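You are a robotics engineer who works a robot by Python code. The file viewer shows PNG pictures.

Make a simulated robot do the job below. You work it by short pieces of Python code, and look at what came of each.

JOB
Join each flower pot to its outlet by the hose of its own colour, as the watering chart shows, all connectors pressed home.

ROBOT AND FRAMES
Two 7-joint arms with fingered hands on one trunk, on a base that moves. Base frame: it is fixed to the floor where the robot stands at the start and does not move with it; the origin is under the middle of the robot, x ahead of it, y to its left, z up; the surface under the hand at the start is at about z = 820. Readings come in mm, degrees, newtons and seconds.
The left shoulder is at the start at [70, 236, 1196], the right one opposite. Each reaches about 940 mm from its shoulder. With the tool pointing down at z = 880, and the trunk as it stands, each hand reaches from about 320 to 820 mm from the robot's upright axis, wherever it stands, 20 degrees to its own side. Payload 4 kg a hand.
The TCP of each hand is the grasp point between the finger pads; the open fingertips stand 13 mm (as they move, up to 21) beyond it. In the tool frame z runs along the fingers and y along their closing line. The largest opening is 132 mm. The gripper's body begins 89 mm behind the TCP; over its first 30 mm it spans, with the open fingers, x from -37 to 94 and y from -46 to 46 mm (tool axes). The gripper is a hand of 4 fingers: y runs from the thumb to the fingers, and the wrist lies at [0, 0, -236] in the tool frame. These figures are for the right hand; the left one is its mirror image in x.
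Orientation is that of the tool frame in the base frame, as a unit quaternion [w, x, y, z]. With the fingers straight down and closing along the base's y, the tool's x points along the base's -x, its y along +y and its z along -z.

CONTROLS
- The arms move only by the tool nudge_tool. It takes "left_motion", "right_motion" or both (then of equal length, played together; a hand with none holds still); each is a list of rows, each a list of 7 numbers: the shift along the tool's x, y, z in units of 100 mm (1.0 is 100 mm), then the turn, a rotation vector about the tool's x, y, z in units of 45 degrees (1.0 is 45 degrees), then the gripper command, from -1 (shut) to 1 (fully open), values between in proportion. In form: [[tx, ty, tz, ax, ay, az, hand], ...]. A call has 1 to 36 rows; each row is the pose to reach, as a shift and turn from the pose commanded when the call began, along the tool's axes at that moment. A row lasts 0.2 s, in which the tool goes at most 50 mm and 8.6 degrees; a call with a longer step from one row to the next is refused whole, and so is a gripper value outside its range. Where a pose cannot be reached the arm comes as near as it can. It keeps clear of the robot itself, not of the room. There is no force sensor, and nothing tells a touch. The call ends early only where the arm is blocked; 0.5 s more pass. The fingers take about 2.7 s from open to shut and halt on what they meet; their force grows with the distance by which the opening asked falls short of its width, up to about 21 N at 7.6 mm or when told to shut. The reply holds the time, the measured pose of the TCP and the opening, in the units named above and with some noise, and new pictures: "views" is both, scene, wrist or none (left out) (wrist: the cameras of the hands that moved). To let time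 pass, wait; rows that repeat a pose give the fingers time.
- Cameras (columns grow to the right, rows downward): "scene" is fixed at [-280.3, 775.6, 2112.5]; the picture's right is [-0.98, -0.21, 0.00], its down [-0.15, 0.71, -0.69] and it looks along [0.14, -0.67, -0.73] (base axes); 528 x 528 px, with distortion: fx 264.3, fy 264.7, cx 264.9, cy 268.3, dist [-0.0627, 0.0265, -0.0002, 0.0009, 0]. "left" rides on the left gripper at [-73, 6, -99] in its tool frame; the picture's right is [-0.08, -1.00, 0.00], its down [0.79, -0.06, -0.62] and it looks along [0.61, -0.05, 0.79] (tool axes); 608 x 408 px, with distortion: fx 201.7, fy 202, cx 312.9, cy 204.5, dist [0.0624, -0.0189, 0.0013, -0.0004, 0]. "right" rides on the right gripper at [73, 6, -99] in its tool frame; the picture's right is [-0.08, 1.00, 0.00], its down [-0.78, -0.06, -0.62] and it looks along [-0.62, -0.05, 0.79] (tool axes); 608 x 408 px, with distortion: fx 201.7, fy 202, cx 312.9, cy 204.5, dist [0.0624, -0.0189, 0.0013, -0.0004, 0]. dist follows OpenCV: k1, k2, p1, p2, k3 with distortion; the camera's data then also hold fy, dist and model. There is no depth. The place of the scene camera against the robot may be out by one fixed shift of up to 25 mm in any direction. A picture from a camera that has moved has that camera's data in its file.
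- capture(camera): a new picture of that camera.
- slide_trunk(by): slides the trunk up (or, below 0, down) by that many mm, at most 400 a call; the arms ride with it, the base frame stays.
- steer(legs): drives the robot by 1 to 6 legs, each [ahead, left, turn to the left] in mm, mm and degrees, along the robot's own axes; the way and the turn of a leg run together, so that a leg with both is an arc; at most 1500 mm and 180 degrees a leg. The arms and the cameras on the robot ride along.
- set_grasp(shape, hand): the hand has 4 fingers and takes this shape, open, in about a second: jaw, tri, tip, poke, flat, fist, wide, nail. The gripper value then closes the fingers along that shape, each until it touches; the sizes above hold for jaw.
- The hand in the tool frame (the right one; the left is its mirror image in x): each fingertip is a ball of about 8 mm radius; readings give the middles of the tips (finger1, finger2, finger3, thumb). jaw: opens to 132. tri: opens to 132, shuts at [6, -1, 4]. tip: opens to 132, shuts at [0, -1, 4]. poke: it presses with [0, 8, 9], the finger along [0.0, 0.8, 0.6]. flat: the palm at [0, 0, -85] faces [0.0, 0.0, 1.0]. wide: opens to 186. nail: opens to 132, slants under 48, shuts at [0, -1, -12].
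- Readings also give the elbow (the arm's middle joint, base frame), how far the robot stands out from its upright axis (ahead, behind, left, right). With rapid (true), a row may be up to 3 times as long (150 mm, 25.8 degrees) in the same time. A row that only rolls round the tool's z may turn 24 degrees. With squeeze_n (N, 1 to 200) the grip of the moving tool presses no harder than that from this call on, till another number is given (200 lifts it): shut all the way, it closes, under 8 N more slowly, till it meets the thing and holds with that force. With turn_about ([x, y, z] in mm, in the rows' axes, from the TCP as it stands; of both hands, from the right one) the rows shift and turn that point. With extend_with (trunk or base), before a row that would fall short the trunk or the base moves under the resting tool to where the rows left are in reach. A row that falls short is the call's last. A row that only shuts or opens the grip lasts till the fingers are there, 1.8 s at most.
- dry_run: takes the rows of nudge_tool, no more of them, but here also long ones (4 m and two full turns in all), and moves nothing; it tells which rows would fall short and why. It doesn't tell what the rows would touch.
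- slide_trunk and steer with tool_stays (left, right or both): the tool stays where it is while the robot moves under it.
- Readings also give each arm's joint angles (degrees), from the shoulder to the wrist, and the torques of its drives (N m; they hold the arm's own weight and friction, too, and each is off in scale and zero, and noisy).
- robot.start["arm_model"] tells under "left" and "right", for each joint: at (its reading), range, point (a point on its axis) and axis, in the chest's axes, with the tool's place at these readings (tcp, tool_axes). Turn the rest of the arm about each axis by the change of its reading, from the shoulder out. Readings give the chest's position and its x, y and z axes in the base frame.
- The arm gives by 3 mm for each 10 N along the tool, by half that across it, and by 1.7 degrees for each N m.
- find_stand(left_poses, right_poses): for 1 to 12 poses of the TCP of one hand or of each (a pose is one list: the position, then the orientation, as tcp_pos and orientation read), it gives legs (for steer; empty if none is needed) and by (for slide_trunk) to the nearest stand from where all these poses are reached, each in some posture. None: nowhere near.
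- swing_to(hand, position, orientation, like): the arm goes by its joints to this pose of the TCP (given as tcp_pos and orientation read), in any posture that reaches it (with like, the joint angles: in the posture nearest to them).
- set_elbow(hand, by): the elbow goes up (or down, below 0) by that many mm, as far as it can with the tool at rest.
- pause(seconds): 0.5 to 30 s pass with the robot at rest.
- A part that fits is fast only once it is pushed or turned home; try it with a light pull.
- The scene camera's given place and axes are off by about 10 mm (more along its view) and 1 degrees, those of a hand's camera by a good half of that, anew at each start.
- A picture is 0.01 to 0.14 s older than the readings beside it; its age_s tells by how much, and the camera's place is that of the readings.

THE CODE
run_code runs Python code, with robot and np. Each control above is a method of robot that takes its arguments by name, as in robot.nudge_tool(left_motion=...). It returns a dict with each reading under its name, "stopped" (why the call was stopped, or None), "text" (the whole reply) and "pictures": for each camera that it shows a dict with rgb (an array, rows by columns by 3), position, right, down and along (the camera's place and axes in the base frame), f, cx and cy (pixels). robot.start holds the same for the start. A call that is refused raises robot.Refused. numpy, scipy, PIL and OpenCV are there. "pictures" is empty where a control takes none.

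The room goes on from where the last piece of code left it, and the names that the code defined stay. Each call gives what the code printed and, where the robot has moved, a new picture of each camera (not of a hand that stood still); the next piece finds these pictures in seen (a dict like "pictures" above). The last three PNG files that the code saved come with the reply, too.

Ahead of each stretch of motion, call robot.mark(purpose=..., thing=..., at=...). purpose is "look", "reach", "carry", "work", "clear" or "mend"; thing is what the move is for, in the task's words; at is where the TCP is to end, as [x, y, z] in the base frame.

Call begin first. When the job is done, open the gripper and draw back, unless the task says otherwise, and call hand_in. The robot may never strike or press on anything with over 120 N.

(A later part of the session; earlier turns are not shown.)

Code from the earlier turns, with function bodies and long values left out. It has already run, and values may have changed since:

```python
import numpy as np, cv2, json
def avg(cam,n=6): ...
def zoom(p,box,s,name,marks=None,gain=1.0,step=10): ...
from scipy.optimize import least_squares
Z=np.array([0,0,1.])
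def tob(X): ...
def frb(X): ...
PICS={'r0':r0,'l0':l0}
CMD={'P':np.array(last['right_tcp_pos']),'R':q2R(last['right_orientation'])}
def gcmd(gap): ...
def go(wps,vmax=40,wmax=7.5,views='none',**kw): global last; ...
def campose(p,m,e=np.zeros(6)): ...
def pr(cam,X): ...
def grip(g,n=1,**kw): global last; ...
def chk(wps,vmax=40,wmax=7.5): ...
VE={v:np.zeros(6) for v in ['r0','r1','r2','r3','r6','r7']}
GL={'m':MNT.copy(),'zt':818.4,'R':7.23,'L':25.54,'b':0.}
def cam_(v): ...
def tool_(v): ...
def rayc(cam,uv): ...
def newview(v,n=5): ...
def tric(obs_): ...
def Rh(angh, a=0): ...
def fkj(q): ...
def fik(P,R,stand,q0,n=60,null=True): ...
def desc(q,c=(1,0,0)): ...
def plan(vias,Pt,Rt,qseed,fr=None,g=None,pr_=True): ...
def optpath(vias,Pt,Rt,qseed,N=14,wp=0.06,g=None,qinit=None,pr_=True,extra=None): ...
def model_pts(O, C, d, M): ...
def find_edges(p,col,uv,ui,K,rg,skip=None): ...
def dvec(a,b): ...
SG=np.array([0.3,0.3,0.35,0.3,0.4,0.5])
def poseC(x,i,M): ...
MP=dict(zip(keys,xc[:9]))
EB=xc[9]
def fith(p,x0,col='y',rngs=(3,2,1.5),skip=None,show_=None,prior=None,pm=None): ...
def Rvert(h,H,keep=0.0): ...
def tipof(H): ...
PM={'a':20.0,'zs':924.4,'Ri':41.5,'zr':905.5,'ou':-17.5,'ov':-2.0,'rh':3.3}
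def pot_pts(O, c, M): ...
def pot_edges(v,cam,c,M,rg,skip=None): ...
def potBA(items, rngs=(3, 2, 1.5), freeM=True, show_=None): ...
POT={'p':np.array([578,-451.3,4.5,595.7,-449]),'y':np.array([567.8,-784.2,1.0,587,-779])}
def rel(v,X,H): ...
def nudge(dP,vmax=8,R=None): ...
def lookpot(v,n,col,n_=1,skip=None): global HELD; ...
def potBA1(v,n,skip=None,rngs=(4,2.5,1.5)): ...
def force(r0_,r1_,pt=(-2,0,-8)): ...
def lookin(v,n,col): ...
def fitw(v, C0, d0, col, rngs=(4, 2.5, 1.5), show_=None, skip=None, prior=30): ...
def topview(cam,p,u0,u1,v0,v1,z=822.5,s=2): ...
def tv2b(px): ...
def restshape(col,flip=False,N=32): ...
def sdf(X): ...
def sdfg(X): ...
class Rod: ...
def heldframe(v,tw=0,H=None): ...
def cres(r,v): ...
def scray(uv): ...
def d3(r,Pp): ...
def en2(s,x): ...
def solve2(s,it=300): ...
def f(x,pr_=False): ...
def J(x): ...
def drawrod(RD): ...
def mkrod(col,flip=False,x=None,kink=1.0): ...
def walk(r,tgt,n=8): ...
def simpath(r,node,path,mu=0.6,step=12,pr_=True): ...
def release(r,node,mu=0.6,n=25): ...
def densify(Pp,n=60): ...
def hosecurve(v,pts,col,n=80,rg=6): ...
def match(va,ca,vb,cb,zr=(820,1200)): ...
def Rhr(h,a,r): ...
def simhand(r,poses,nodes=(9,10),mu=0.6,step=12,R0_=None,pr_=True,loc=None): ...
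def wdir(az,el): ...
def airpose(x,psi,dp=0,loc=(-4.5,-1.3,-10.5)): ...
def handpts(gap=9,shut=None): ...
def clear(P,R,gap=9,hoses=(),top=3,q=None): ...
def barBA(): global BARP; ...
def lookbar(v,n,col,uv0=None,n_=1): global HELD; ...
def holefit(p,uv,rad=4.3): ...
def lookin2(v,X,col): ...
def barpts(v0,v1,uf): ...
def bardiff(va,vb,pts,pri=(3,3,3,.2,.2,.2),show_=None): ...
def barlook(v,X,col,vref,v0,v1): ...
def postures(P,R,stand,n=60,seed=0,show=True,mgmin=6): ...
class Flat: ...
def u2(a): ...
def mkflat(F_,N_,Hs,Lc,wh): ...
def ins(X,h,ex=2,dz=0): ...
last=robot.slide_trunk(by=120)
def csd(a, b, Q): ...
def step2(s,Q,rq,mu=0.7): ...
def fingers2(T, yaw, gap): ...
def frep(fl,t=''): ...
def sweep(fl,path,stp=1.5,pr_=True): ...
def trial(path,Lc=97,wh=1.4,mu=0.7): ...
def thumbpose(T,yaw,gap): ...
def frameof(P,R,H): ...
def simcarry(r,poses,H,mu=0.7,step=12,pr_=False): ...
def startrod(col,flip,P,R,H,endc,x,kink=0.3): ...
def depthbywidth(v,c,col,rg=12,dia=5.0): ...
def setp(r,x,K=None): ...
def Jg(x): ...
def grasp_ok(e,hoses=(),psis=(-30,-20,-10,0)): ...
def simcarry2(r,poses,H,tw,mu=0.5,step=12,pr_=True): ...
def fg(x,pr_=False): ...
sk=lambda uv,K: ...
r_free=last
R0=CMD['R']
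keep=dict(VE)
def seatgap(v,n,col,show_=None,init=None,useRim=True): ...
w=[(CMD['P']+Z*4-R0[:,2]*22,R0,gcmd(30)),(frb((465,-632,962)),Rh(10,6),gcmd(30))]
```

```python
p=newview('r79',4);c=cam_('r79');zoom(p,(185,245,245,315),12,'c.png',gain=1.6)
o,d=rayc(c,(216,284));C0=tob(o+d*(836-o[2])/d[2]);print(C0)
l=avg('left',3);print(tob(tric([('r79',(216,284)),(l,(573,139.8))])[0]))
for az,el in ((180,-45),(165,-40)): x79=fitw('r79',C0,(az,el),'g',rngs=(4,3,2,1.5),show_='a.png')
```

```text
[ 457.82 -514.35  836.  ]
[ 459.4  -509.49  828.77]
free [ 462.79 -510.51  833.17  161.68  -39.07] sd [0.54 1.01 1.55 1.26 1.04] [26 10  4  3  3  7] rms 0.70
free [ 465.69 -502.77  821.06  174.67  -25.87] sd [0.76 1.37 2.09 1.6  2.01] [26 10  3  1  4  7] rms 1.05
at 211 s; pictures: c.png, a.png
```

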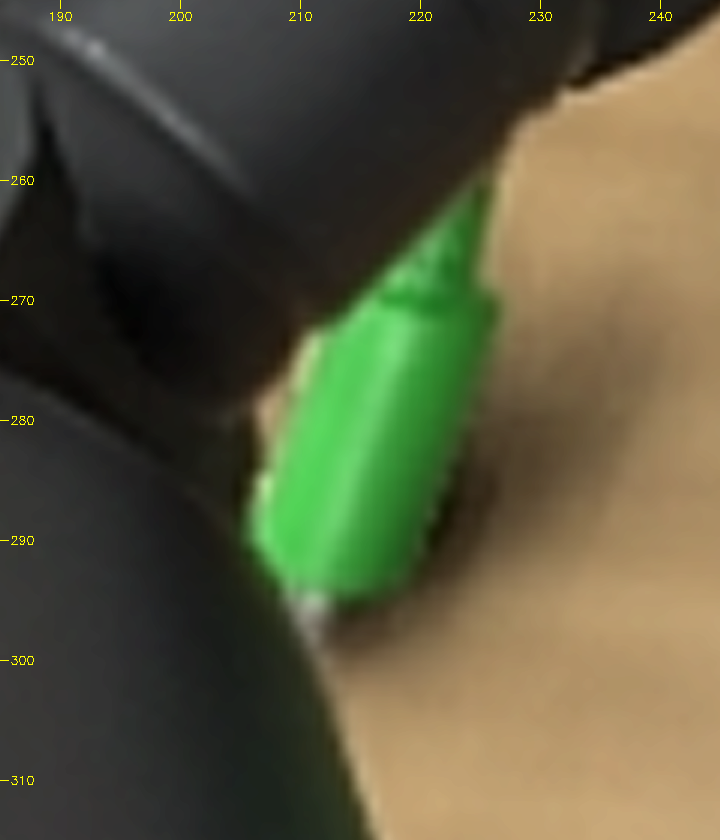

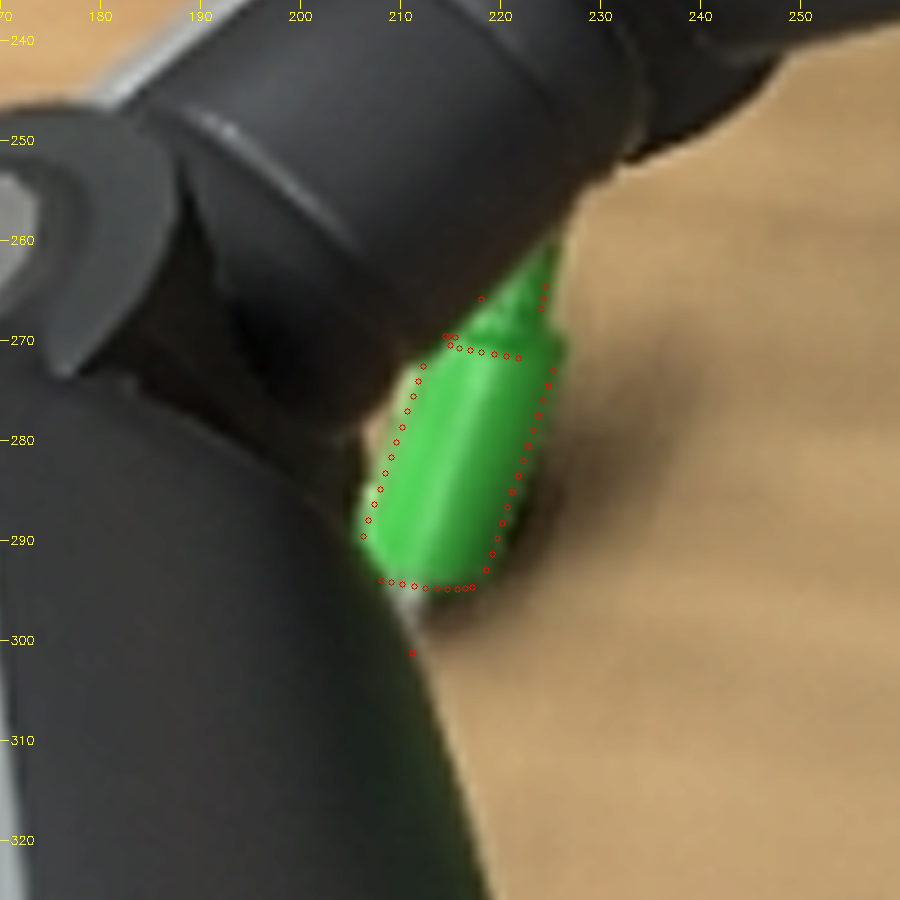

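```python
xg=np.array([462.3,-511,834.5,162,-39]);PG,RG_=airpose(xg,-12,0);print(clear(PG,RG_,22))
Pq=PG-RG_[:,2]*30
w,Q=optpath([(440,-595,950),(428,-545,915)],Pq,RG_,[-5,0,35,105,0,-60,30],N=9,wp=0.1,g=gcmd(26))
HG=densify([(510,-626,950),(520,-615,1000),(570,-550,1030),(610,-510,1000),(570,-510,930),(510,-522,870),(480,-516,850)])
cl=[clear(P,R,28,[HG],q=q)[0][:2] for (P,R,g),q in zip(w,Q)];print(cl);r=chk(w,30,6)
if 'every row is in reach' in r['text'] and min(c[1] for c in cl)>15:
    robot.mark(purpose='reach',thing='free connector of the green hose',at=PG.round().tolist())
    go(w,vmax=30,wmax=6);p=newview('r80',3);x80=fitw('r80',xg[:3],xg[3:],'g',rngs=(7,4,2.5,1.5),show_='a.png')
```

```text
[('bench', 8, [0, -42, -20]), ('gpot', 45, [23, 103, -12]), ('gsock', 57, [23, 103, -12])]
[-39.  17.  49.  91. -34.  25. 112.] tcp [ 456. -620.  957.] z az 5 el -10 pin az -166 el -80 elbow [ -43. -456. 1126.] j5 [ 159. -634. 1039.] j6 [ 224. -641.  997.] y [ 0.1 -1.   0. ]
[-42.  13.  47.  99. -28.  16. 113.] tcp [ 447. -607.  953.] z az 0 el -14 pin az -166 el -76 elbow [ -65. -435. 1129.] j5 [ 149. -598. 1046.] j6 [ 218. -608. 1009.] y [ 0.  -1.   0.1]
[-44.  10.  44. 106. -23.   7. 113.] tcp [ 440. -595.  949.] z az -5 el -18 pin az -169 el -72 elbow [ -82. -417. 1133.] j5 [ 145. -563. 1052.] j6 [ 216. -574. 1021.] y [-0.1 -1.   0.1]
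[-45.   7.  40. 112. -17.  -3. 113.] tcp [ 435. -578.  937.] z az -11 el -22 pin az -174 el -67 elbow [ -92. -400. 1134.] j5 [ 147. -526. 1053.] j6 [ 220. -538. 1027.] y [-0.1 -1.   0.1]
[-46.   5.  36. 116. -11. -13. 111.] tcp [ 430. -561.  926.] z az -16 el -27 pin az -179 el -62 elbow [ -97. -386. 1133.] j5 [ 153. -491. 1054.] j6 [ 228. -504. 1033.] y [-0.2 -1.   0.1]
[-45.   4.  31. 119.  -4. -23. 108.] tcp [ 429. -546.  913.] z az -21 el -32 pin az 176 el -57 elbow [ -93. -376. 1127.] j5 [ 166. -459. 1053.] j6 [ 242. -473. 1037.] y [-0.3 -1.   0.1]
[-41.   4.  26. 119.   3. -32. 105.] tcp [ 436. -532.  893.] z az -26 el -37 pin az 171 el -52 elbow [ -77. -372. 1113.] j5 [ 191. -431. 1045.] j6 [ 267. -449. 1036.] y [-0.3 -0.9  0.1]
[-36.   5.  21. 117.  10. -42. 101.] tcp [ 445. -519.  872.] z az -31 el -43 pin az 166 el -46 elbow [ -51. -370. 1096.] j5 [ 222. -408. 1038.] j6 [ 298. -429. 1034.] y [-0.4 -0.9  0.2]
[-31.   6.  16. 115.  18. -52.  97.] tcp [ 454. -505.  851.] z az -37 el -50 pin az 162 el -39 elbow [ -20. -370. 1080.] j5 [ 257. -387. 1031.] j6 [ 331. -414. 1031.] err 0.0
[('gpot', 54), ('gpot', 57), ('gpot', 61), ('gpot', 63), ('gpot', 69), ('hose0', 75), ('hose0', 56), ('hose0', 38)]
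11 rows: every row is in reach
stop None t 214.0 tcp [ 454.9 -506.8  852.6] gap 27.0 q [-24.3, -8.2, 27.6, 114.8, 13.3, -50.2, 82.2] tau [0.6, 3.81, 1.52, 7.83, -0.27, 0.6, -0.07] elb [  -3. -282. 1066.] chest z 1392.4
  err [-0.06 -1.12  0.23] [-0.1   0.07 -0.08]
free [ 460.62 -511.89  835.13  165.02  -36.13] sd [0.06 0.07 0.61 0.31 0.59] [28 13  8  8  6  9] rms 0.71
at 214 s; pictures: scene, right, a.png
```

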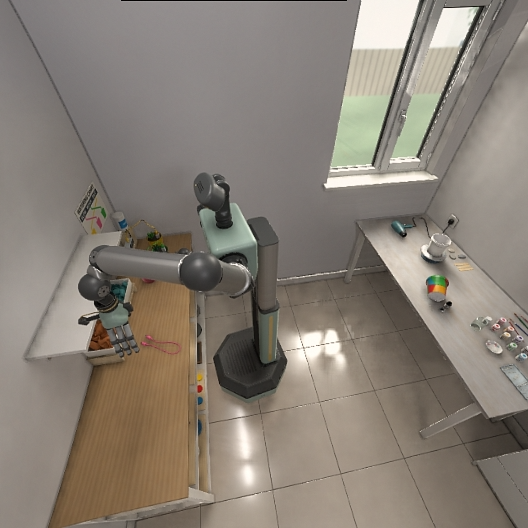

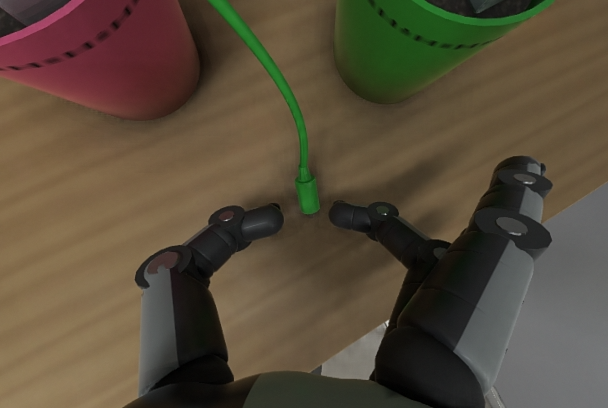

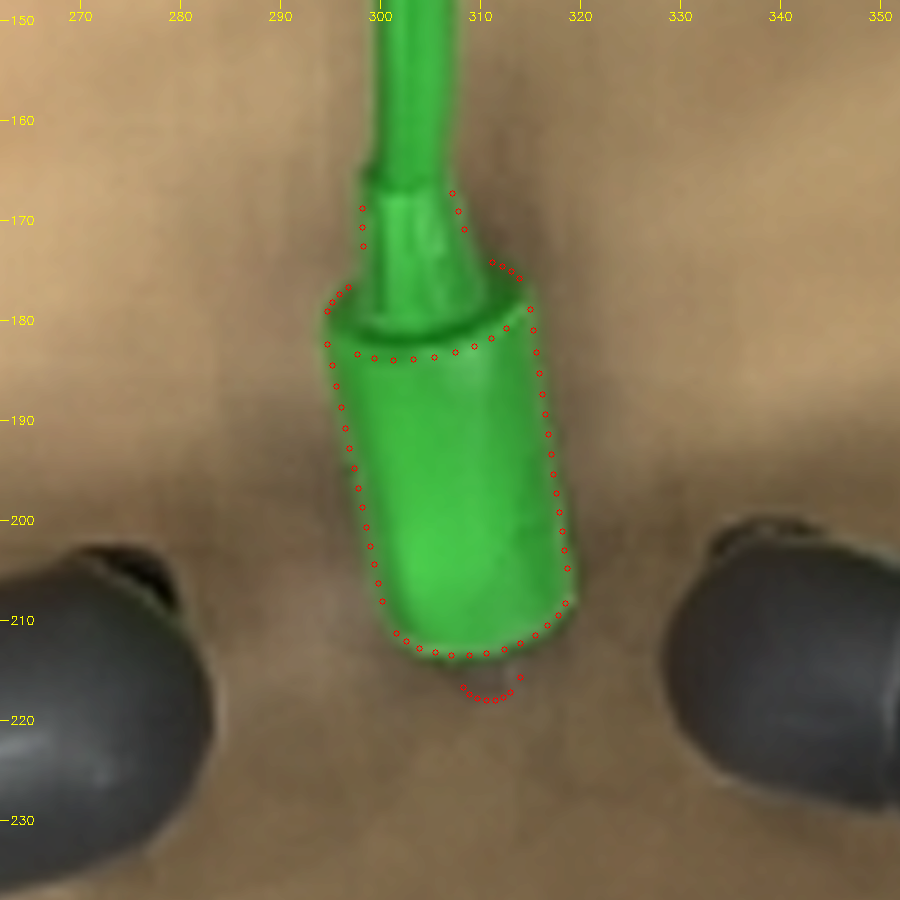

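```python
xg=x80.copy();xg[2]-=1;PG,RG_=airpose(xg,-12,-1,loc=(-4.5,-1.0,-9.0));print(clear(PG,RG_,22))
P,R=tool_('r80');off=CMD['P']-P;print(tob(off))
go([(PG+off*0.7-RG_[:,2]*10,RG_,gcmd(24)),(PG+off*0.7,RG_,gcmd(22))],vmax=10,wmax=3)
p=newview('r81',2);P,R=tool_('r81');C=(frb(xg[:3])-P)@R;d=wdir(*xg[3:])@R;print(C,d)
H=fith(p,np.r_[C,np.degrees(np.arctan2(d[2],d[0]))%360,np.degrees(np.arcsin(d[1]))],'g',show_='a.png');print(last['right_fingertips'])
```

```text
[('bench', 9, [0, -42, -20]), ('gpot', 41, [23, 103, -12]), ('gsock', 52, [23, 103, -12])]
[ 0.7  -0.14 -0.6 ]
stop None t 215.2 tcp [ 468.7 -517.9  831.9] gap 20.8 q [-22.0, -5.1, 30.0, 109.5, 6.4, -50.3, 85.6] tau [1.17, 4.78, 1.57, 8.73, -0.19, 0.5, -0.04] elb [  14. -298. 1059.] chest z 1392.3
  err [-0.18 -0.89  2.33] [-0.1   0.14 -0.42]
[-6.36 -0.33 -8.01] [-1.    0.01 -0.02]
held [ -3.73  -1.32  -7.71 180.47   0.22] sd [0.35 0.07 0.37 0.41 0.2 ] tip [-25.94  -1.23  -7.89] n [28 13  8  7  6  9] rms 0.76
[[22.9, 101.2, -11.0], [-0.1, 17.8, -11.0], [-23.5, 100.2, -10.0], [0.2, -21.4, -13.0]]
at 215 s; pictures: scene, right, a.png
```

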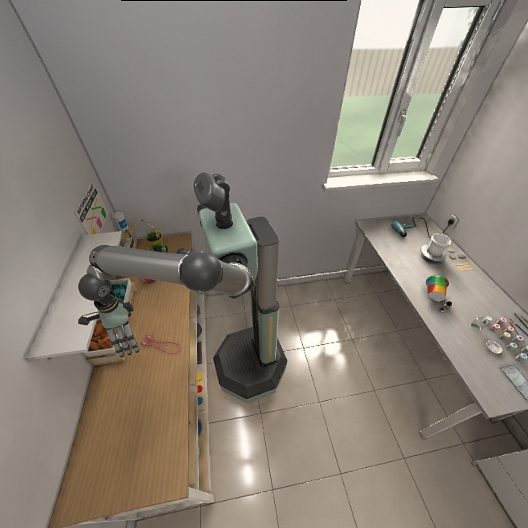

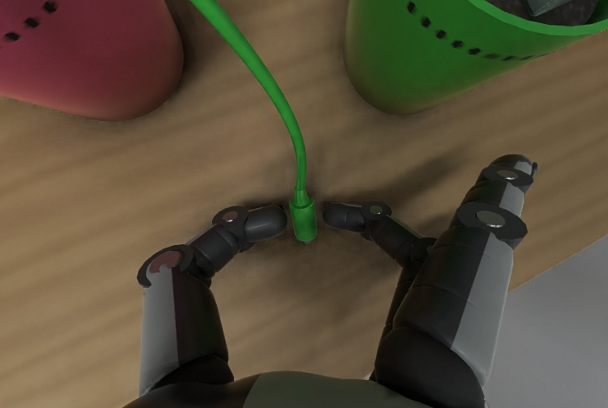

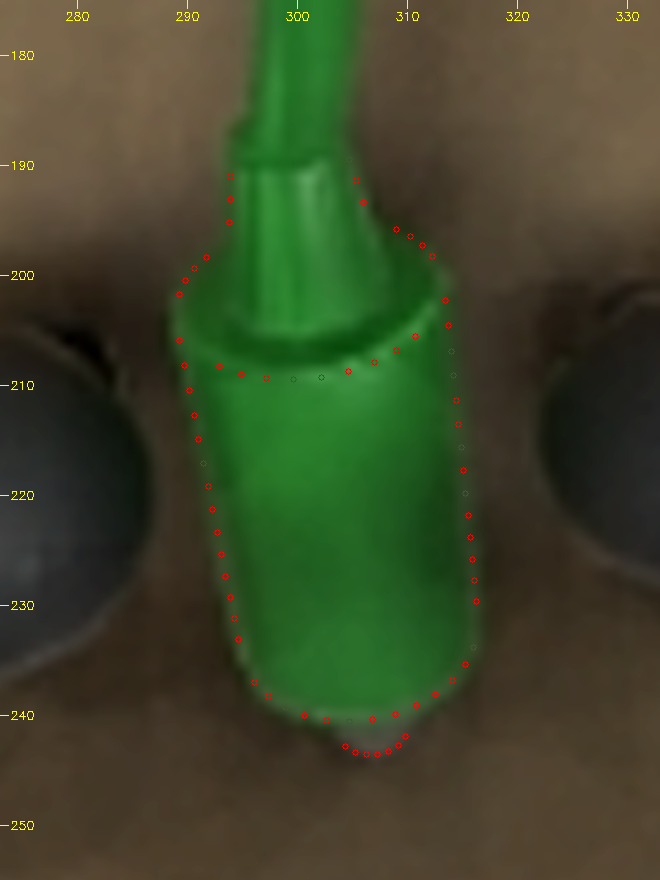

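```python
go([(CMD['P']+RG_[:,2]*2.7+RG_[:,0]*0.8,RG_,gcmd(19))],vmax=4)
p=newview('r82',2);H=fith(p,H+[-.5,0,-2.3,0,0],'g')
if -11.3<H[2]<-8.8:
    grip(-1,n=2);p=newview('r83',1);H=fith(p,H,'g',show_='a.png')
```

```text
stop None t 216.1 tcp [ 471.  -518.8  828.4] gap 19.0 q [-21.5, -4.9, 30.1, 108.7, 6.4, -50.0, 85.6] tau [1.53, 4.82, 1.74, 8.46, -0.14, 0.53, -0.03] elb [  18. -301. 1057.] chest z 1392.3
  err [ 0.15 -0.67  0.45] [-0.1   0.14 -0.42]
held [ -4.37  -0.88 -11.78 180.3    0.43] sd [0.34 0.06 0.34 0.39 0.19] tip [-26.58  -0.71 -11.9 ] n [28 13  8  7  6  9] rms 0.70
at 216 s; pictures: scene, right
```

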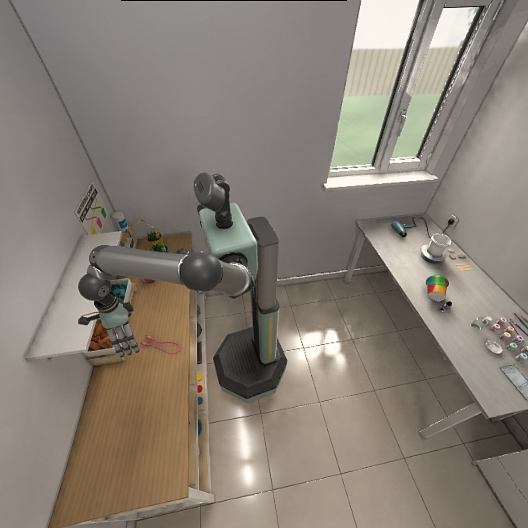

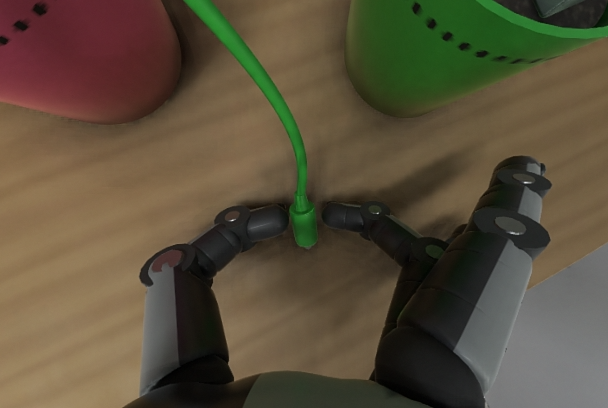

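```python
go([(CMD['P']-RG_[:,2]*1.8,RG_,gcmd(15.8))],vmax=4)
p=newview('r82',2);H=fith(p,H+[0,0,1.3,0,0],'g')
if -11.5<H[2]<-8.5:
    grip(-1,n=3);p=newview('r83',1);H=fith(p,H,'g',show_='a.png')
```

```text
stop None t 216.8 tcp [ 471.3 -517.6  829.7] gap 16.0 q [-21.6, -5.0, 29.9, 108.9, 6.5, -50.2, 85.5] tau [1.46, 4.6, 1.42, 8.0, 0.0, 0.55, -0.14] elb [  17. -301. 1061.] chest z 1392.3
  err [ 1.37 -0.12  0.35] [-0.1   0.14 -0.42]
held [ -4.42  -0.62 -10.32 181.24   0.93] sd [0.34 0.06 0.35 0.43 0.19] tip [-26.62  -0.26 -10.8 ] n [28 13  8  6  6  9] rms 0.71
stop None t 218.5 tcp [ 471.3 -517.7  829.6] gap 9.8 q [-21.6, -5.0, 29.9, 108.9, 6.5, -50.1, 85.5] tau [2.03, 5.05, 1.72, 8.2, -0.09, 0.62, -0.11] elb [  15. -300. 1061.] chest z 1392.3
[[23.2, 84.1, 1.5], [0.4, 12.1, -12.2], [-23.6, 85.9, 0.5], [-0.3, -14.3, -13.6]]
held [ -4.38  -0.01 -11.36 181.31  -0.21] sd [0.41 0.07 0.42 0.44 0.2 ] tip [-26.59  -0.09 -11.87] n [12 13  8  8  6  9] rms 0.70
at 218 s; pictures: scene, right, a.png
```

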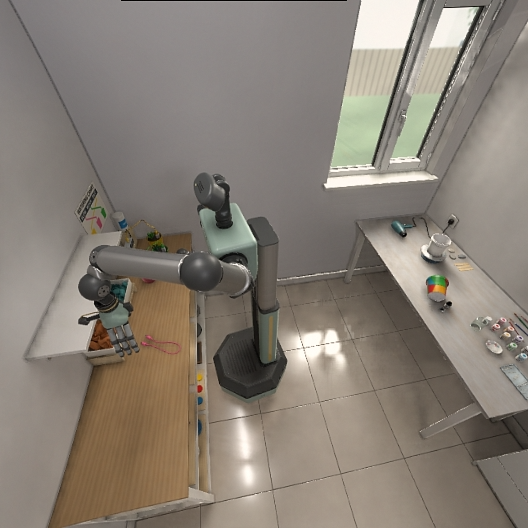

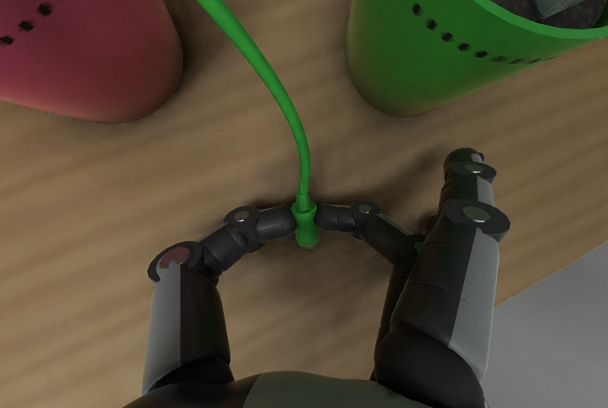

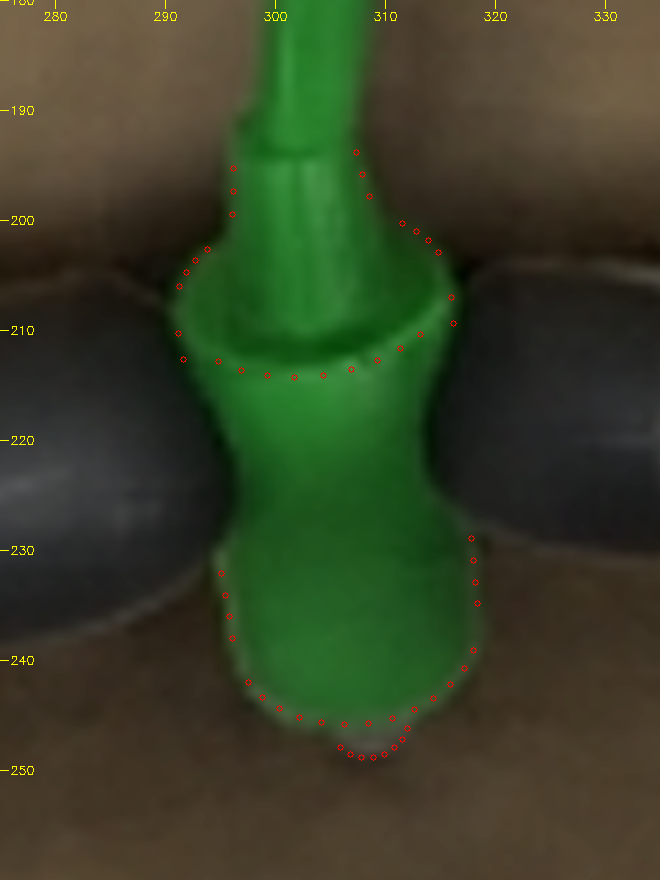

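```python
import inspect
s_=avg('scene',4);l_=avg('left',4);r_=avg('right',4)
zoom(s_,(230,130,430,290),5,'a.png',gain=1.2,step=20);zoom(l_,(150,100,608,408),2.2,'b.png',gain=1.2,step=40);zoom(r_,(0,0,608,408),1.8,'c.png',gain=1.2,step=40)
print(MP,PM,POT,BARP)
```

```text
{'R': np.float64(7.120687363546445), 'L': np.float64(25.78055383877403), 'bv': np.float64(0.661005158851536), 'ps': np.float64(19.685884100571467), 'pr': np.float64(2.5256032490677476), 'rs': np.float64(21.992466929542033), 'r0': np.float64(4.234001176005685), 'r1': np.float64(2.8231804450727185), 'hl': np.float64(0.1366487727513436)} {'a': np.float64(20.91783588965771), 'zs': np.float64(924.1301208702356), 'Ri': np.float64(51.617524060804975), 'zr': np.float64(904.484210605826), 'ou': np.float64(-17.5), 'ov': np.float64(-2.0), 'rh': np.float64(3.2841795933887687)} {'p': array([ 578.31, -451.7 ,    4.23,  605.9 , -449.55]), 'y': array([ 567.11, -782.93,    1.19,  594.67, -782.32]), 'g': array([ 510.41, -626.71,    1.19,  538.31, -626.12])} {'fast': array([ 954.31, -339.59,  959.4 ]), 'med': array([ 924.79, -271.24,  959.4 ]), 'slow': array([ 895.05, -202.66,  959.4 ])}
at 218 s; pictures: a.png, b.png, c.png
```

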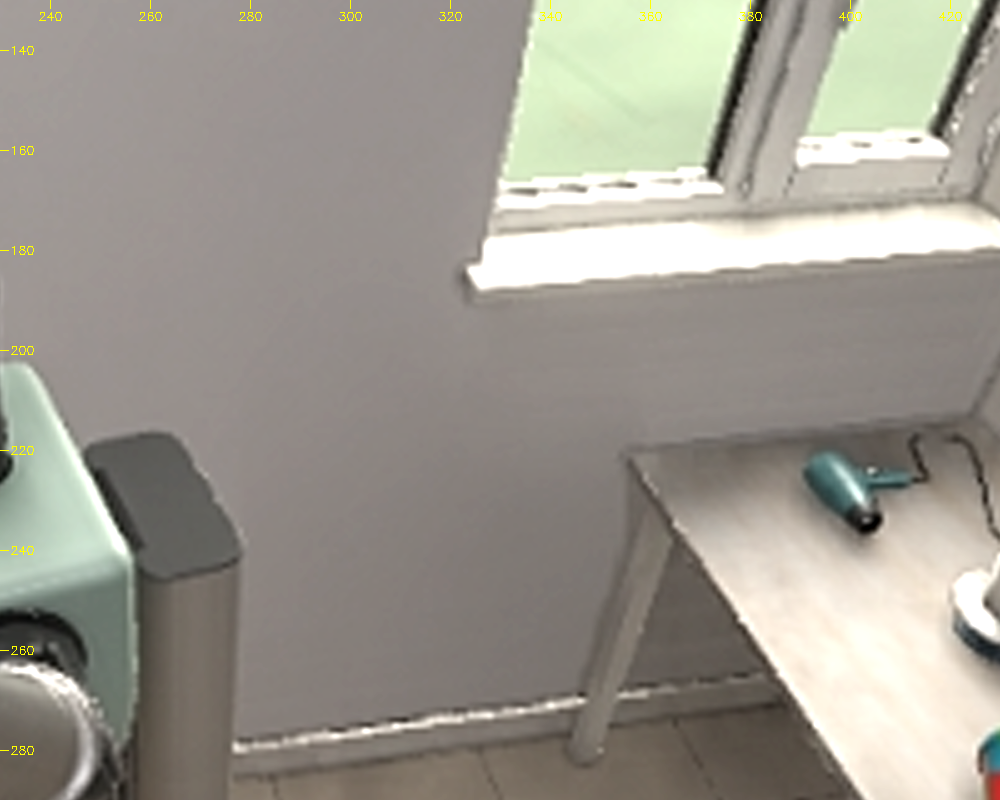

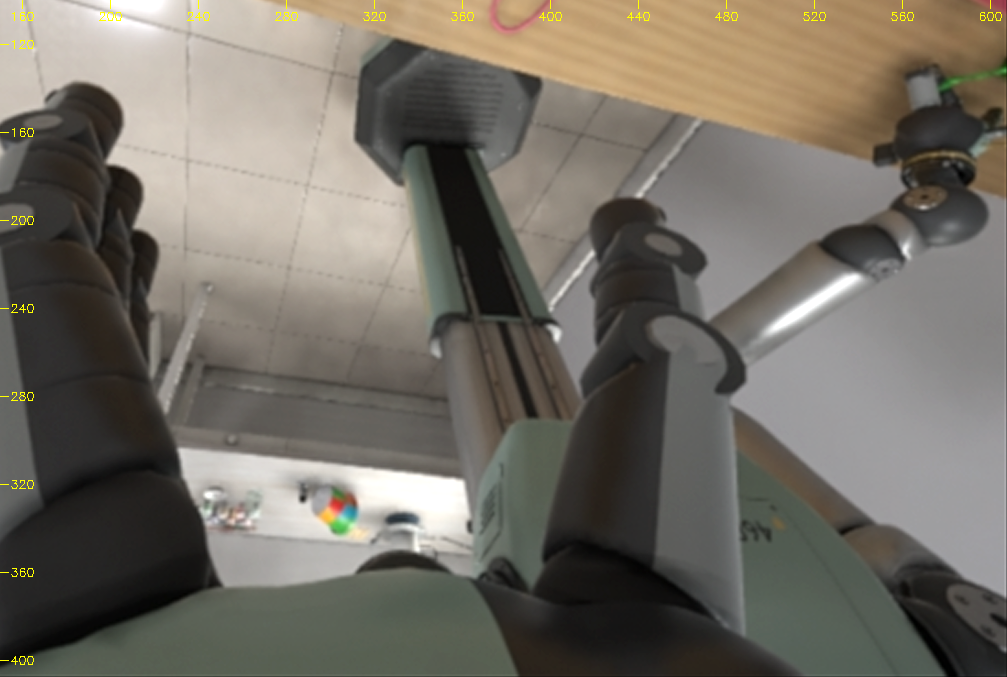

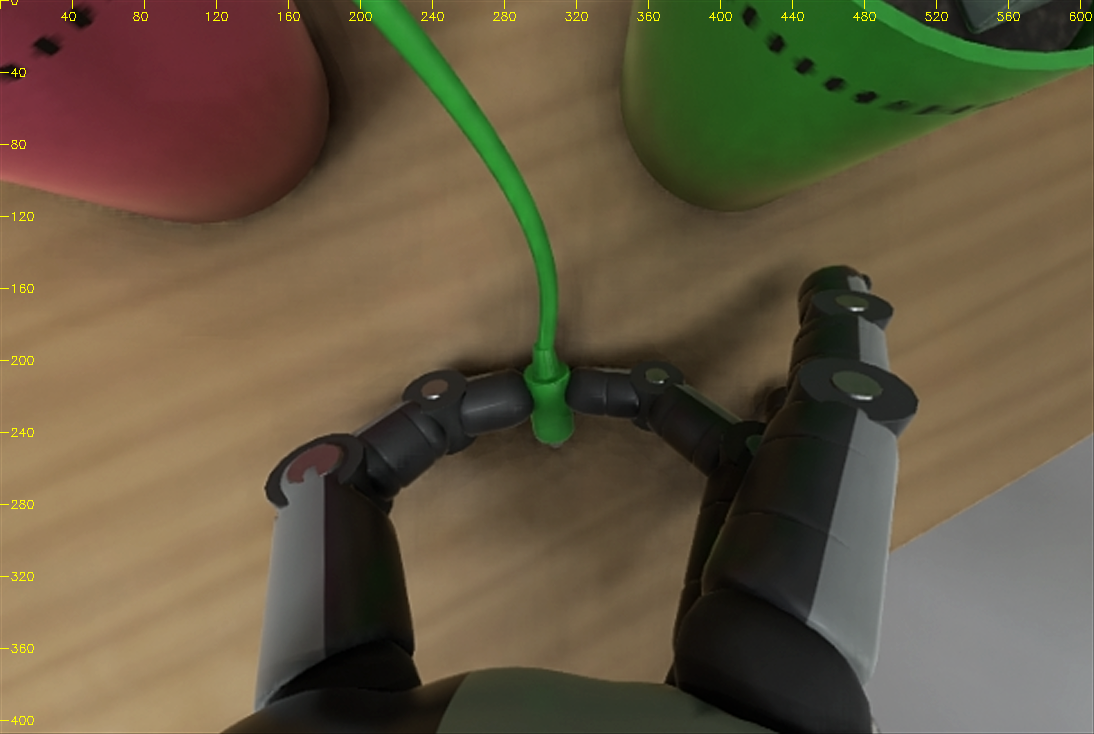

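```python
HELD=H.copy()
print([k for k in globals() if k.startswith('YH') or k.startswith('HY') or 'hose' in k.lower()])
yel=densify([(567,-783,930),(565,-780,990),(575,-750,1070),(630,-700,1120),(700,-685,1090),(738,-690,1030),(741,-691,965)])
gcon=np.linspace([510,-627,925],[512,-622,1040],12)
for h in (-25,-30,-35,-40):
    Pt,Rt=ins(BARP['med'],h,3,22)
    q,e,mg,J=fik(Pt,Rt,(np.array(last['chest position']),last['robot x, y, heading'][2]),[17,4,46,65,-6,11,80])
    print(h,desc(q),round(e,1),round(mg));print('   ',clear(Pt-Z*35,Rt,9,[yel,gcon],5,q));print('   ',clear(Pt-Z*32,Rt,30,[yel,gcon],4,q))
```

```text
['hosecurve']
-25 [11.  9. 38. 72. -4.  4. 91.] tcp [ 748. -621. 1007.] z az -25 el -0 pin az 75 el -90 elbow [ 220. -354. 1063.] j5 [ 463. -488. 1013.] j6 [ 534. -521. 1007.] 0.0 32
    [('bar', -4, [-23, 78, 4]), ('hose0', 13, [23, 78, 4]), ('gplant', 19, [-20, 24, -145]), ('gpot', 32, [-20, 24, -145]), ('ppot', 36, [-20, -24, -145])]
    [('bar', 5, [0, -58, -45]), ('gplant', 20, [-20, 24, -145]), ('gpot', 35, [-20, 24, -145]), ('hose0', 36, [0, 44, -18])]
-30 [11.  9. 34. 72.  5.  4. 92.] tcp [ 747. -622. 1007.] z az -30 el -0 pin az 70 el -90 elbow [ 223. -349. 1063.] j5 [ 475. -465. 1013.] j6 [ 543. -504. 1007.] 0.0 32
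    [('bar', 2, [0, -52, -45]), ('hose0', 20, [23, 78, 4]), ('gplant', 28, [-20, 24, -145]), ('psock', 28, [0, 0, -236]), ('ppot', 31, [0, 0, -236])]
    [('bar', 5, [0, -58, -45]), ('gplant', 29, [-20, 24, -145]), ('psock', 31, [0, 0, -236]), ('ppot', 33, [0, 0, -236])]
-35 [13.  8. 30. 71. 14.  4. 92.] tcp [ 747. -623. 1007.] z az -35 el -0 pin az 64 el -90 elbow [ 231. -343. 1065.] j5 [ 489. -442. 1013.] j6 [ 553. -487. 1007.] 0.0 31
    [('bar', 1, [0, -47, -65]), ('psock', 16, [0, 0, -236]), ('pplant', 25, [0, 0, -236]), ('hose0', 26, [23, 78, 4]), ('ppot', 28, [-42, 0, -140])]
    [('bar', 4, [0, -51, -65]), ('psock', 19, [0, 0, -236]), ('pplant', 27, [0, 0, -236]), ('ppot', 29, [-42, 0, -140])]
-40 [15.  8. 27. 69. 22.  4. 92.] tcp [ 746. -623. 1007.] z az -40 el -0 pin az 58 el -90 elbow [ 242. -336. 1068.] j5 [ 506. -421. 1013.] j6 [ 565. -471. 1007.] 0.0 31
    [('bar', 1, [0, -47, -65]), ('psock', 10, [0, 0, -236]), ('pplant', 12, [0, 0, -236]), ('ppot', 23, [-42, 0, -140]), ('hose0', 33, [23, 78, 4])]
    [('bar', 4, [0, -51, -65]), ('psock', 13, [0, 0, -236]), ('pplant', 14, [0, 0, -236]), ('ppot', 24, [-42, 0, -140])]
at 218 s; pictures: none, as the robot has not moved
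```

```python
Pt,Rt=ins(BARP['med'],-30,3,22)
w,Q=optpath([(465,-510,905),(490,-510,990),(570,-535,1035),(670,-580,1035)],Pt,Rt,[17,4,46,65,-6,11,80],N=15,wp=0.1)
for (P,R,g),q in zip(w,Q): print(tob(P).round(),clear(P,R,9,[yel,gcon],3,q))
chk(w)
```

```text
[-26.  -1.  26. 113.   8. -48.  90.] tcp [ 468. -517.  854.] z az -33 el -48 pin az 167 el -40 elbow [  -7. -324. 1069.] j5 [ 262. -400. 1030.] j6 [ 335. -429. 1029.] y [-0.4 -0.9  0.2]
[-30.   0.  24. 117.   9. -46.  92.] tcp [ 466. -513.  879.] z az -32 el -44 pin az 169 el -44 elbow [ -26. -337. 1078.] j5 [ 247. -398. 1043.] j6 [ 321. -424. 1044.] y [-0.4 -0.9  0.2]
[-33.   1.  23. 121.   9. -44.  94.] tcp [ 465. -511.  904.] z az -30 el -41 pin az 169 el -48 elbow [ -40. -344. 1086.] j5 [ 236. -396. 1055.] j6 [ 310. -420. 1058.] y [-0.4 -0.9  0.2]
[-35.   1.  23. 124.  10. -42.  95.] tcp [ 472. -510.  933.] z az -29 el -36 pin az 170 el -52 elbow [ -47. -347. 1090.] j5 [ 231. -394. 1068.] j6 [ 305. -418. 1073.] y [-0.4 -0.9  0.2]
[-35.   1.  23. 126.  11. -39.  95.] tcp [ 480. -510.  961.] z az -28 el -32 pin az 170 el -57 elbow [ -49. -346. 1092.] j5 [ 229. -392. 1079.] j6 [ 303. -416. 1087.] y [-0.4 -0.9  0.1]
[-34.   1.  24. 127.  11. -37.  96.] tcp [ 493. -512.  989.] z az -27 el -28 pin az 171 el -61 elbow [ -45. -344. 1089.] j5 [ 233. -391. 1087.] j6 [ 306. -416. 1098.] y [-0.4 -0.9  0.1]
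[-31.   1.  24. 126.  11. -34.  95.] tcp [ 515. -518. 1005.] z az -27 el -23 pin az 171 el -66 elbow [ -29. -344. 1081.] j5 [ 248. -395. 1086.] j6 [ 321. -421. 1099.] y [-0.4 -0.9  0.1]
[-27.   2.  25. 123.  11. -31.  95.] tcp [ 542. -526. 1020.] z az -27 el -19 pin az 172 el -70 elbow [  -6. -343. 1071.] j5 [ 270. -400. 1083.] j6 [ 342. -427. 1097.] y [-0.4 -0.9  0.1]
[-22.   2.  26. 119.  10. -27.  95.] tcp [ 571. -536. 1034.] z az -26 el -15 pin az 173 el -74 elbow [  21. -343. 1061.] j5 [ 295. -406. 1079.] j6 [ 367. -435. 1095.] y [-0.4 -0.9  0.1]
[-17.   3.  27. 113.   9. -23.  94.] tcp [ 602. -550. 1034.] z az -27 el -12 pin az 174 el -77 elbow [  53. -342. 1053.] j5 [ 325. -415. 1068.] j6 [ 396. -446. 1083.] y [-0.4 -0.9  0.1]
[-11.   4.  28. 106.   9. -18.  94.] tcp [ 636. -565. 1034.] z az -27 el -9 pin az 175 el -81 elbow [  88. -343. 1048.] j5 [ 358. -426. 1057.] j6 [ 428. -458. 1070.] y [-0.4 -0.9  0.1]
[ -5.   5.  30.  98.   8. -13.  94.] tcp [ 669. -580. 1034.] z az -28 el -6 pin az 176 el -84 elbow [ 124. -344. 1047.] j5 [ 391. -436. 1048.] j6 [ 460. -471. 1058.] y [-0.5 -0.9  0. ]
[ 0.  6. 31. 90.  7. -8. 93.] tcp [ 696. -594. 1025.] z az -28 el -4 pin az 176 el -86 elbow [ 157. -344. 1049.] j5 [ 419. -446. 1035.] j6 [ 488. -482. 1040.] y [-0.5 -0.9  0. ]
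[ 6.  7. 32. 81.  6. -2. 92.] tcp [ 722. -608. 1016.] z az -29 el -2 pin az 172 el -88 elbow [ 190. -345. 1054.] j5 [ 447. -455. 1023.] j6 [ 516. -493. 1023.] y [-0.5 -0.9  0. ]
[11.  9. 34. 72.  5.  4. 92.] tcp [ 747. -622. 1007.] z az -30 el -0 pin az 70 el -90 elbow [ 223. -349. 1063.] j5 [ 475. -465. 1013.] j6 [ 543. -504. 1007.] err 0.0
[ 468. -517.  852.] [('bench', 21, [-23, 78, 4]), ('gpot', 28, [23, 78, 4]), ('gsock', 40, [23, 78, 4])]
[ 466. -514.  878.] [('gpot', 27, [23, 78, 4]), ('gsock', 44, [23, 78, 4]), ('bench', 45, [-23, 78, 4])]
[ 465. -511.  903.] [('gpot', 34, [23, 78, 4]), ('gsock', 47, [23, 78, 4]), ('hose1', 57, [23, 78, 4])]
[ 472. -510.  932.] [('gpot', 53, [23, 78, 4]), ('hose1', 54, [23, 78, 4]), ('gsock', 54, [23, 78, 4])]
[ 480. -510.  960.] [('hose1', 49, [23, 78, 4]), ('gpot', 56, [-23, 78, 4]), ('gsock', 66, [-23, 78, 4])]
[ 493. -512.  988.] [('hose1', 40, [23, 78, 4]), ('gpot', 68, [-23, 78, 4]), ('gsock', 69, [-23, 78, 4])]
[ 515. -518. 1004.] [('hose1', 23, [23, 78, 4]), ('gsock', 67, [-23, 78, 4]), ('gplant', 70, [-23, 78, 4])]
[ 542. -527. 1019.] [('hose1', 11, [23, 103, -12]), ('gplant', 60, [-23, 78, 4]), ('gsock', 74, [-23, 78, 4])]
[ 571. -537. 1033.] [('hose1', -7, [-23, 103, -12]), ('gplant', 54, [-23, 78, 4]), ('gsock', 86, [-23, 78, 4])]
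[ 602. -550. 1034.] [('hose1', 11, [-23, 87, -32]), ('gplant', 52, [-23, 73, -8]), ('pplant', 88, [0, -52, -45])]
[ 636. -565. 1034.] [('hose1', 35, [-23, 71, -51]), ('gplant', 55, [-23, 67, -19]), ('hose0', 71, [23, 103, -12])]
[ 669. -580. 1034.] [('gplant', 56, [-23, 71, -51]), ('hose0', 58, [23, 103, -12]), ('hose1', 59, [-23, 54, -71])]
[ 696. -595. 1025.] [('hose0', 47, [23, 78, 4]), ('gplant', 52, [-23, 54, -71]), ('bar', 62, [0, -36, -20])]
[ 722. -609. 1016.] [('hose0', 31, [23, 78, 4]), ('bar', 42, [-23, 78, 4]), ('gplant', 51, [-20, 24, -125])]
12 rows: every row is in reach
at 218 s; pictures: scene
```

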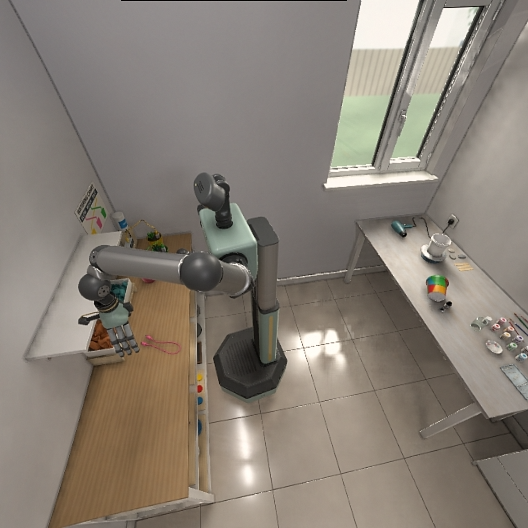

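```python
w,Q=optpath([(465,-508,905),(490,-490,990),(580,-474,1025),(680,-540,1035)],Pt,Rt,[17,4,46,65,-6,11,80],N=15,wp=0.12,pr_=False)
for (P,R,g),q in zip(w,Q): print(tob(P).round(),q.round(),clear(P,R,9,[yel,gcon],3,q))
chk(w,30);
```

```text
[ 468. -516.  852.] [-27.  -1.  26. 113.   8. -48.  90.] [('bench', 21, [-23, 78, 4]), ('gpot', 28, [23, 78, 4]), ('gsock', 40, [23, 78, 4])]
[ 466. -512.  878.] [-31.   0.  24. 117.   9. -46.  92.] [('gpot', 27, [23, 78, 4]), ('gsock', 44, [23, 78, 4]), ('bench', 45, [-23, 78, 4])]
[ 465. -509.  903.] [-33.   1.  22. 121.  10. -43.  94.] [('gpot', 35, [23, 78, 4]), ('gsock', 48, [23, 78, 4]), ('hose1', 59, [23, 78, 4])]
[ 472. -503.  931.] [-35.   1.  22. 124.  11. -41.  94.] [('gpot', 54, [23, 78, 4]), ('gsock', 58, [23, 78, 4]), ('hose1', 58, [23, 78, 4])]
[ 480. -497.  960.] [-36.   1.  21. 127.  12. -38.  94.] [('hose1', 58, [23, 78, 4]), ('gpot', 59, [-23, 78, 4]), ('gsock', 72, [-23, 78, 4])]
[ 492. -491.  988.] [-35.   0.  21. 129.  12. -36.  94.] [('hose1', 55, [23, 78, 4]), ('gpot', 72, [-23, 78, 4]), ('gsock', 78, [-23, 78, 4])]
[ 518. -485. 1000.] [-32.  -0.  21. 127.  12. -33.  93.] [('hose1', 44, [23, 103, -12]), ('gpot', 75, [-23, 78, 4]), ('gsock', 79, [-23, 78, 4])]
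[ 548. -479. 1012.] [-27.  -0.  20. 124.  12. -29.  93.] [('hose1', 40, [23, 103, -12]), ('gplant', 70, [-23, 78, 4]), ('gpot', 83, [-23, 78, 4])]
[ 580. -477. 1023.] [-23.   0.  20. 120.  11. -26.  93.] [('hose1', 47, [-23, 103, -12]), ('gplant', 65, [-23, 103, -12]), ('pplant', 79, [0, -36, -20])]
[ 612. -496. 1027.] [-17.   1.  22. 114.  11. -22.  93.] [('hose1', 49, [-23, 103, -12]), ('gplant', 52, [-23, 103, -12]), ('pplant', 72, [0, -36, -20])]
[ 646. -518. 1030.] [-11.   2.  24. 107.  10. -18.  93.] [('gplant', 55, [-23, 103, -12]), ('hose1', 66, [-23, 87, -32]), ('pplant', 74, [0, -52, -45])]
[ 679. -541. 1034.] [ -5.   4.  26. 100.   9. -13.  92.] [('pplant', 62, [-20, -24, -105]), ('gplant', 64, [-23, 87, -32]), ('psock', 68, [-42, 0, -140])]
[ 702. -568. 1025.] [ 0.  5. 29. 91.  8. -7. 92.] [('pplant', 54, [-20, -24, -125]), ('hose0', 56, [23, 78, 4]), ('bar', 60, [0, -36, -20])]
[ 725. -595. 1016.] [ 6.  7. 31. 82.  7. -2. 92.] [('hose0', 33, [23, 78, 4]), ('bar', 39, [-23, 78, 4]), ('pplant', 50, [-20, -24, -145])]
17 rows: every row is in reach
at 218 s; pictures: scene
```

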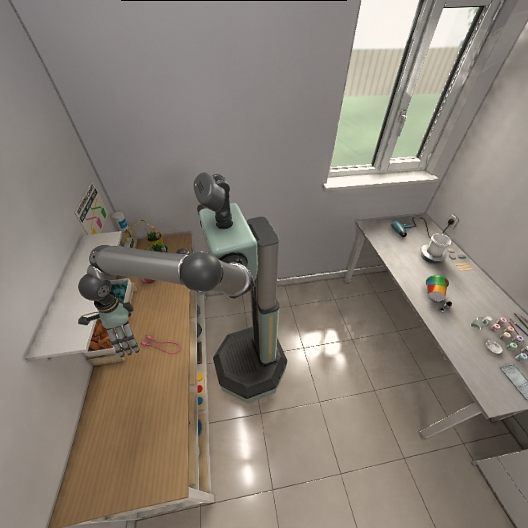

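```python
robot.mark(purpose='carry',thing='green hose connector to the MEDIUM outlet',at=[float(x) for x in Pt])
go(w[:8],vmax=30)
p=newview('r84',2);H=fith(p,HELD,col='g',show_='a.png',prior=[3,3,3,5,5])
zoom(p,(0,0,608,408),1.8,'b.png',gain=1.2,step=40)
s_=avg('scene',3);zoom(s_,(90,170,210,300),7,'c.png',gain=1.3,step=20)
```

```text
stop None t 220.7 tcp [ 548.2 -478.7 1011.4] gap 9.9 q [-23.5, -9.9, 27.9, 124.4, 2.8, -28.7, 88.0] tau [1.68, 3.57, 0.86, 8.88, -0.32, 0.96, -0.07] elb [   3. -272. 1067.] chest z 1392.0
  err [-0.29  0.35 -0.52] [ 0.14 -0.15 -0.39]
held [ -5.05  -0.13 -10.75 183.3   -0.33] sd [0.5  0.07 0.49 0.46 0.21] tip [-27.23  -0.26 -12.03] n [ 9 13  4  7  6  9] rms 0.64
at 221 s; pictures: scene, right, a.png, b.png, c.png
```

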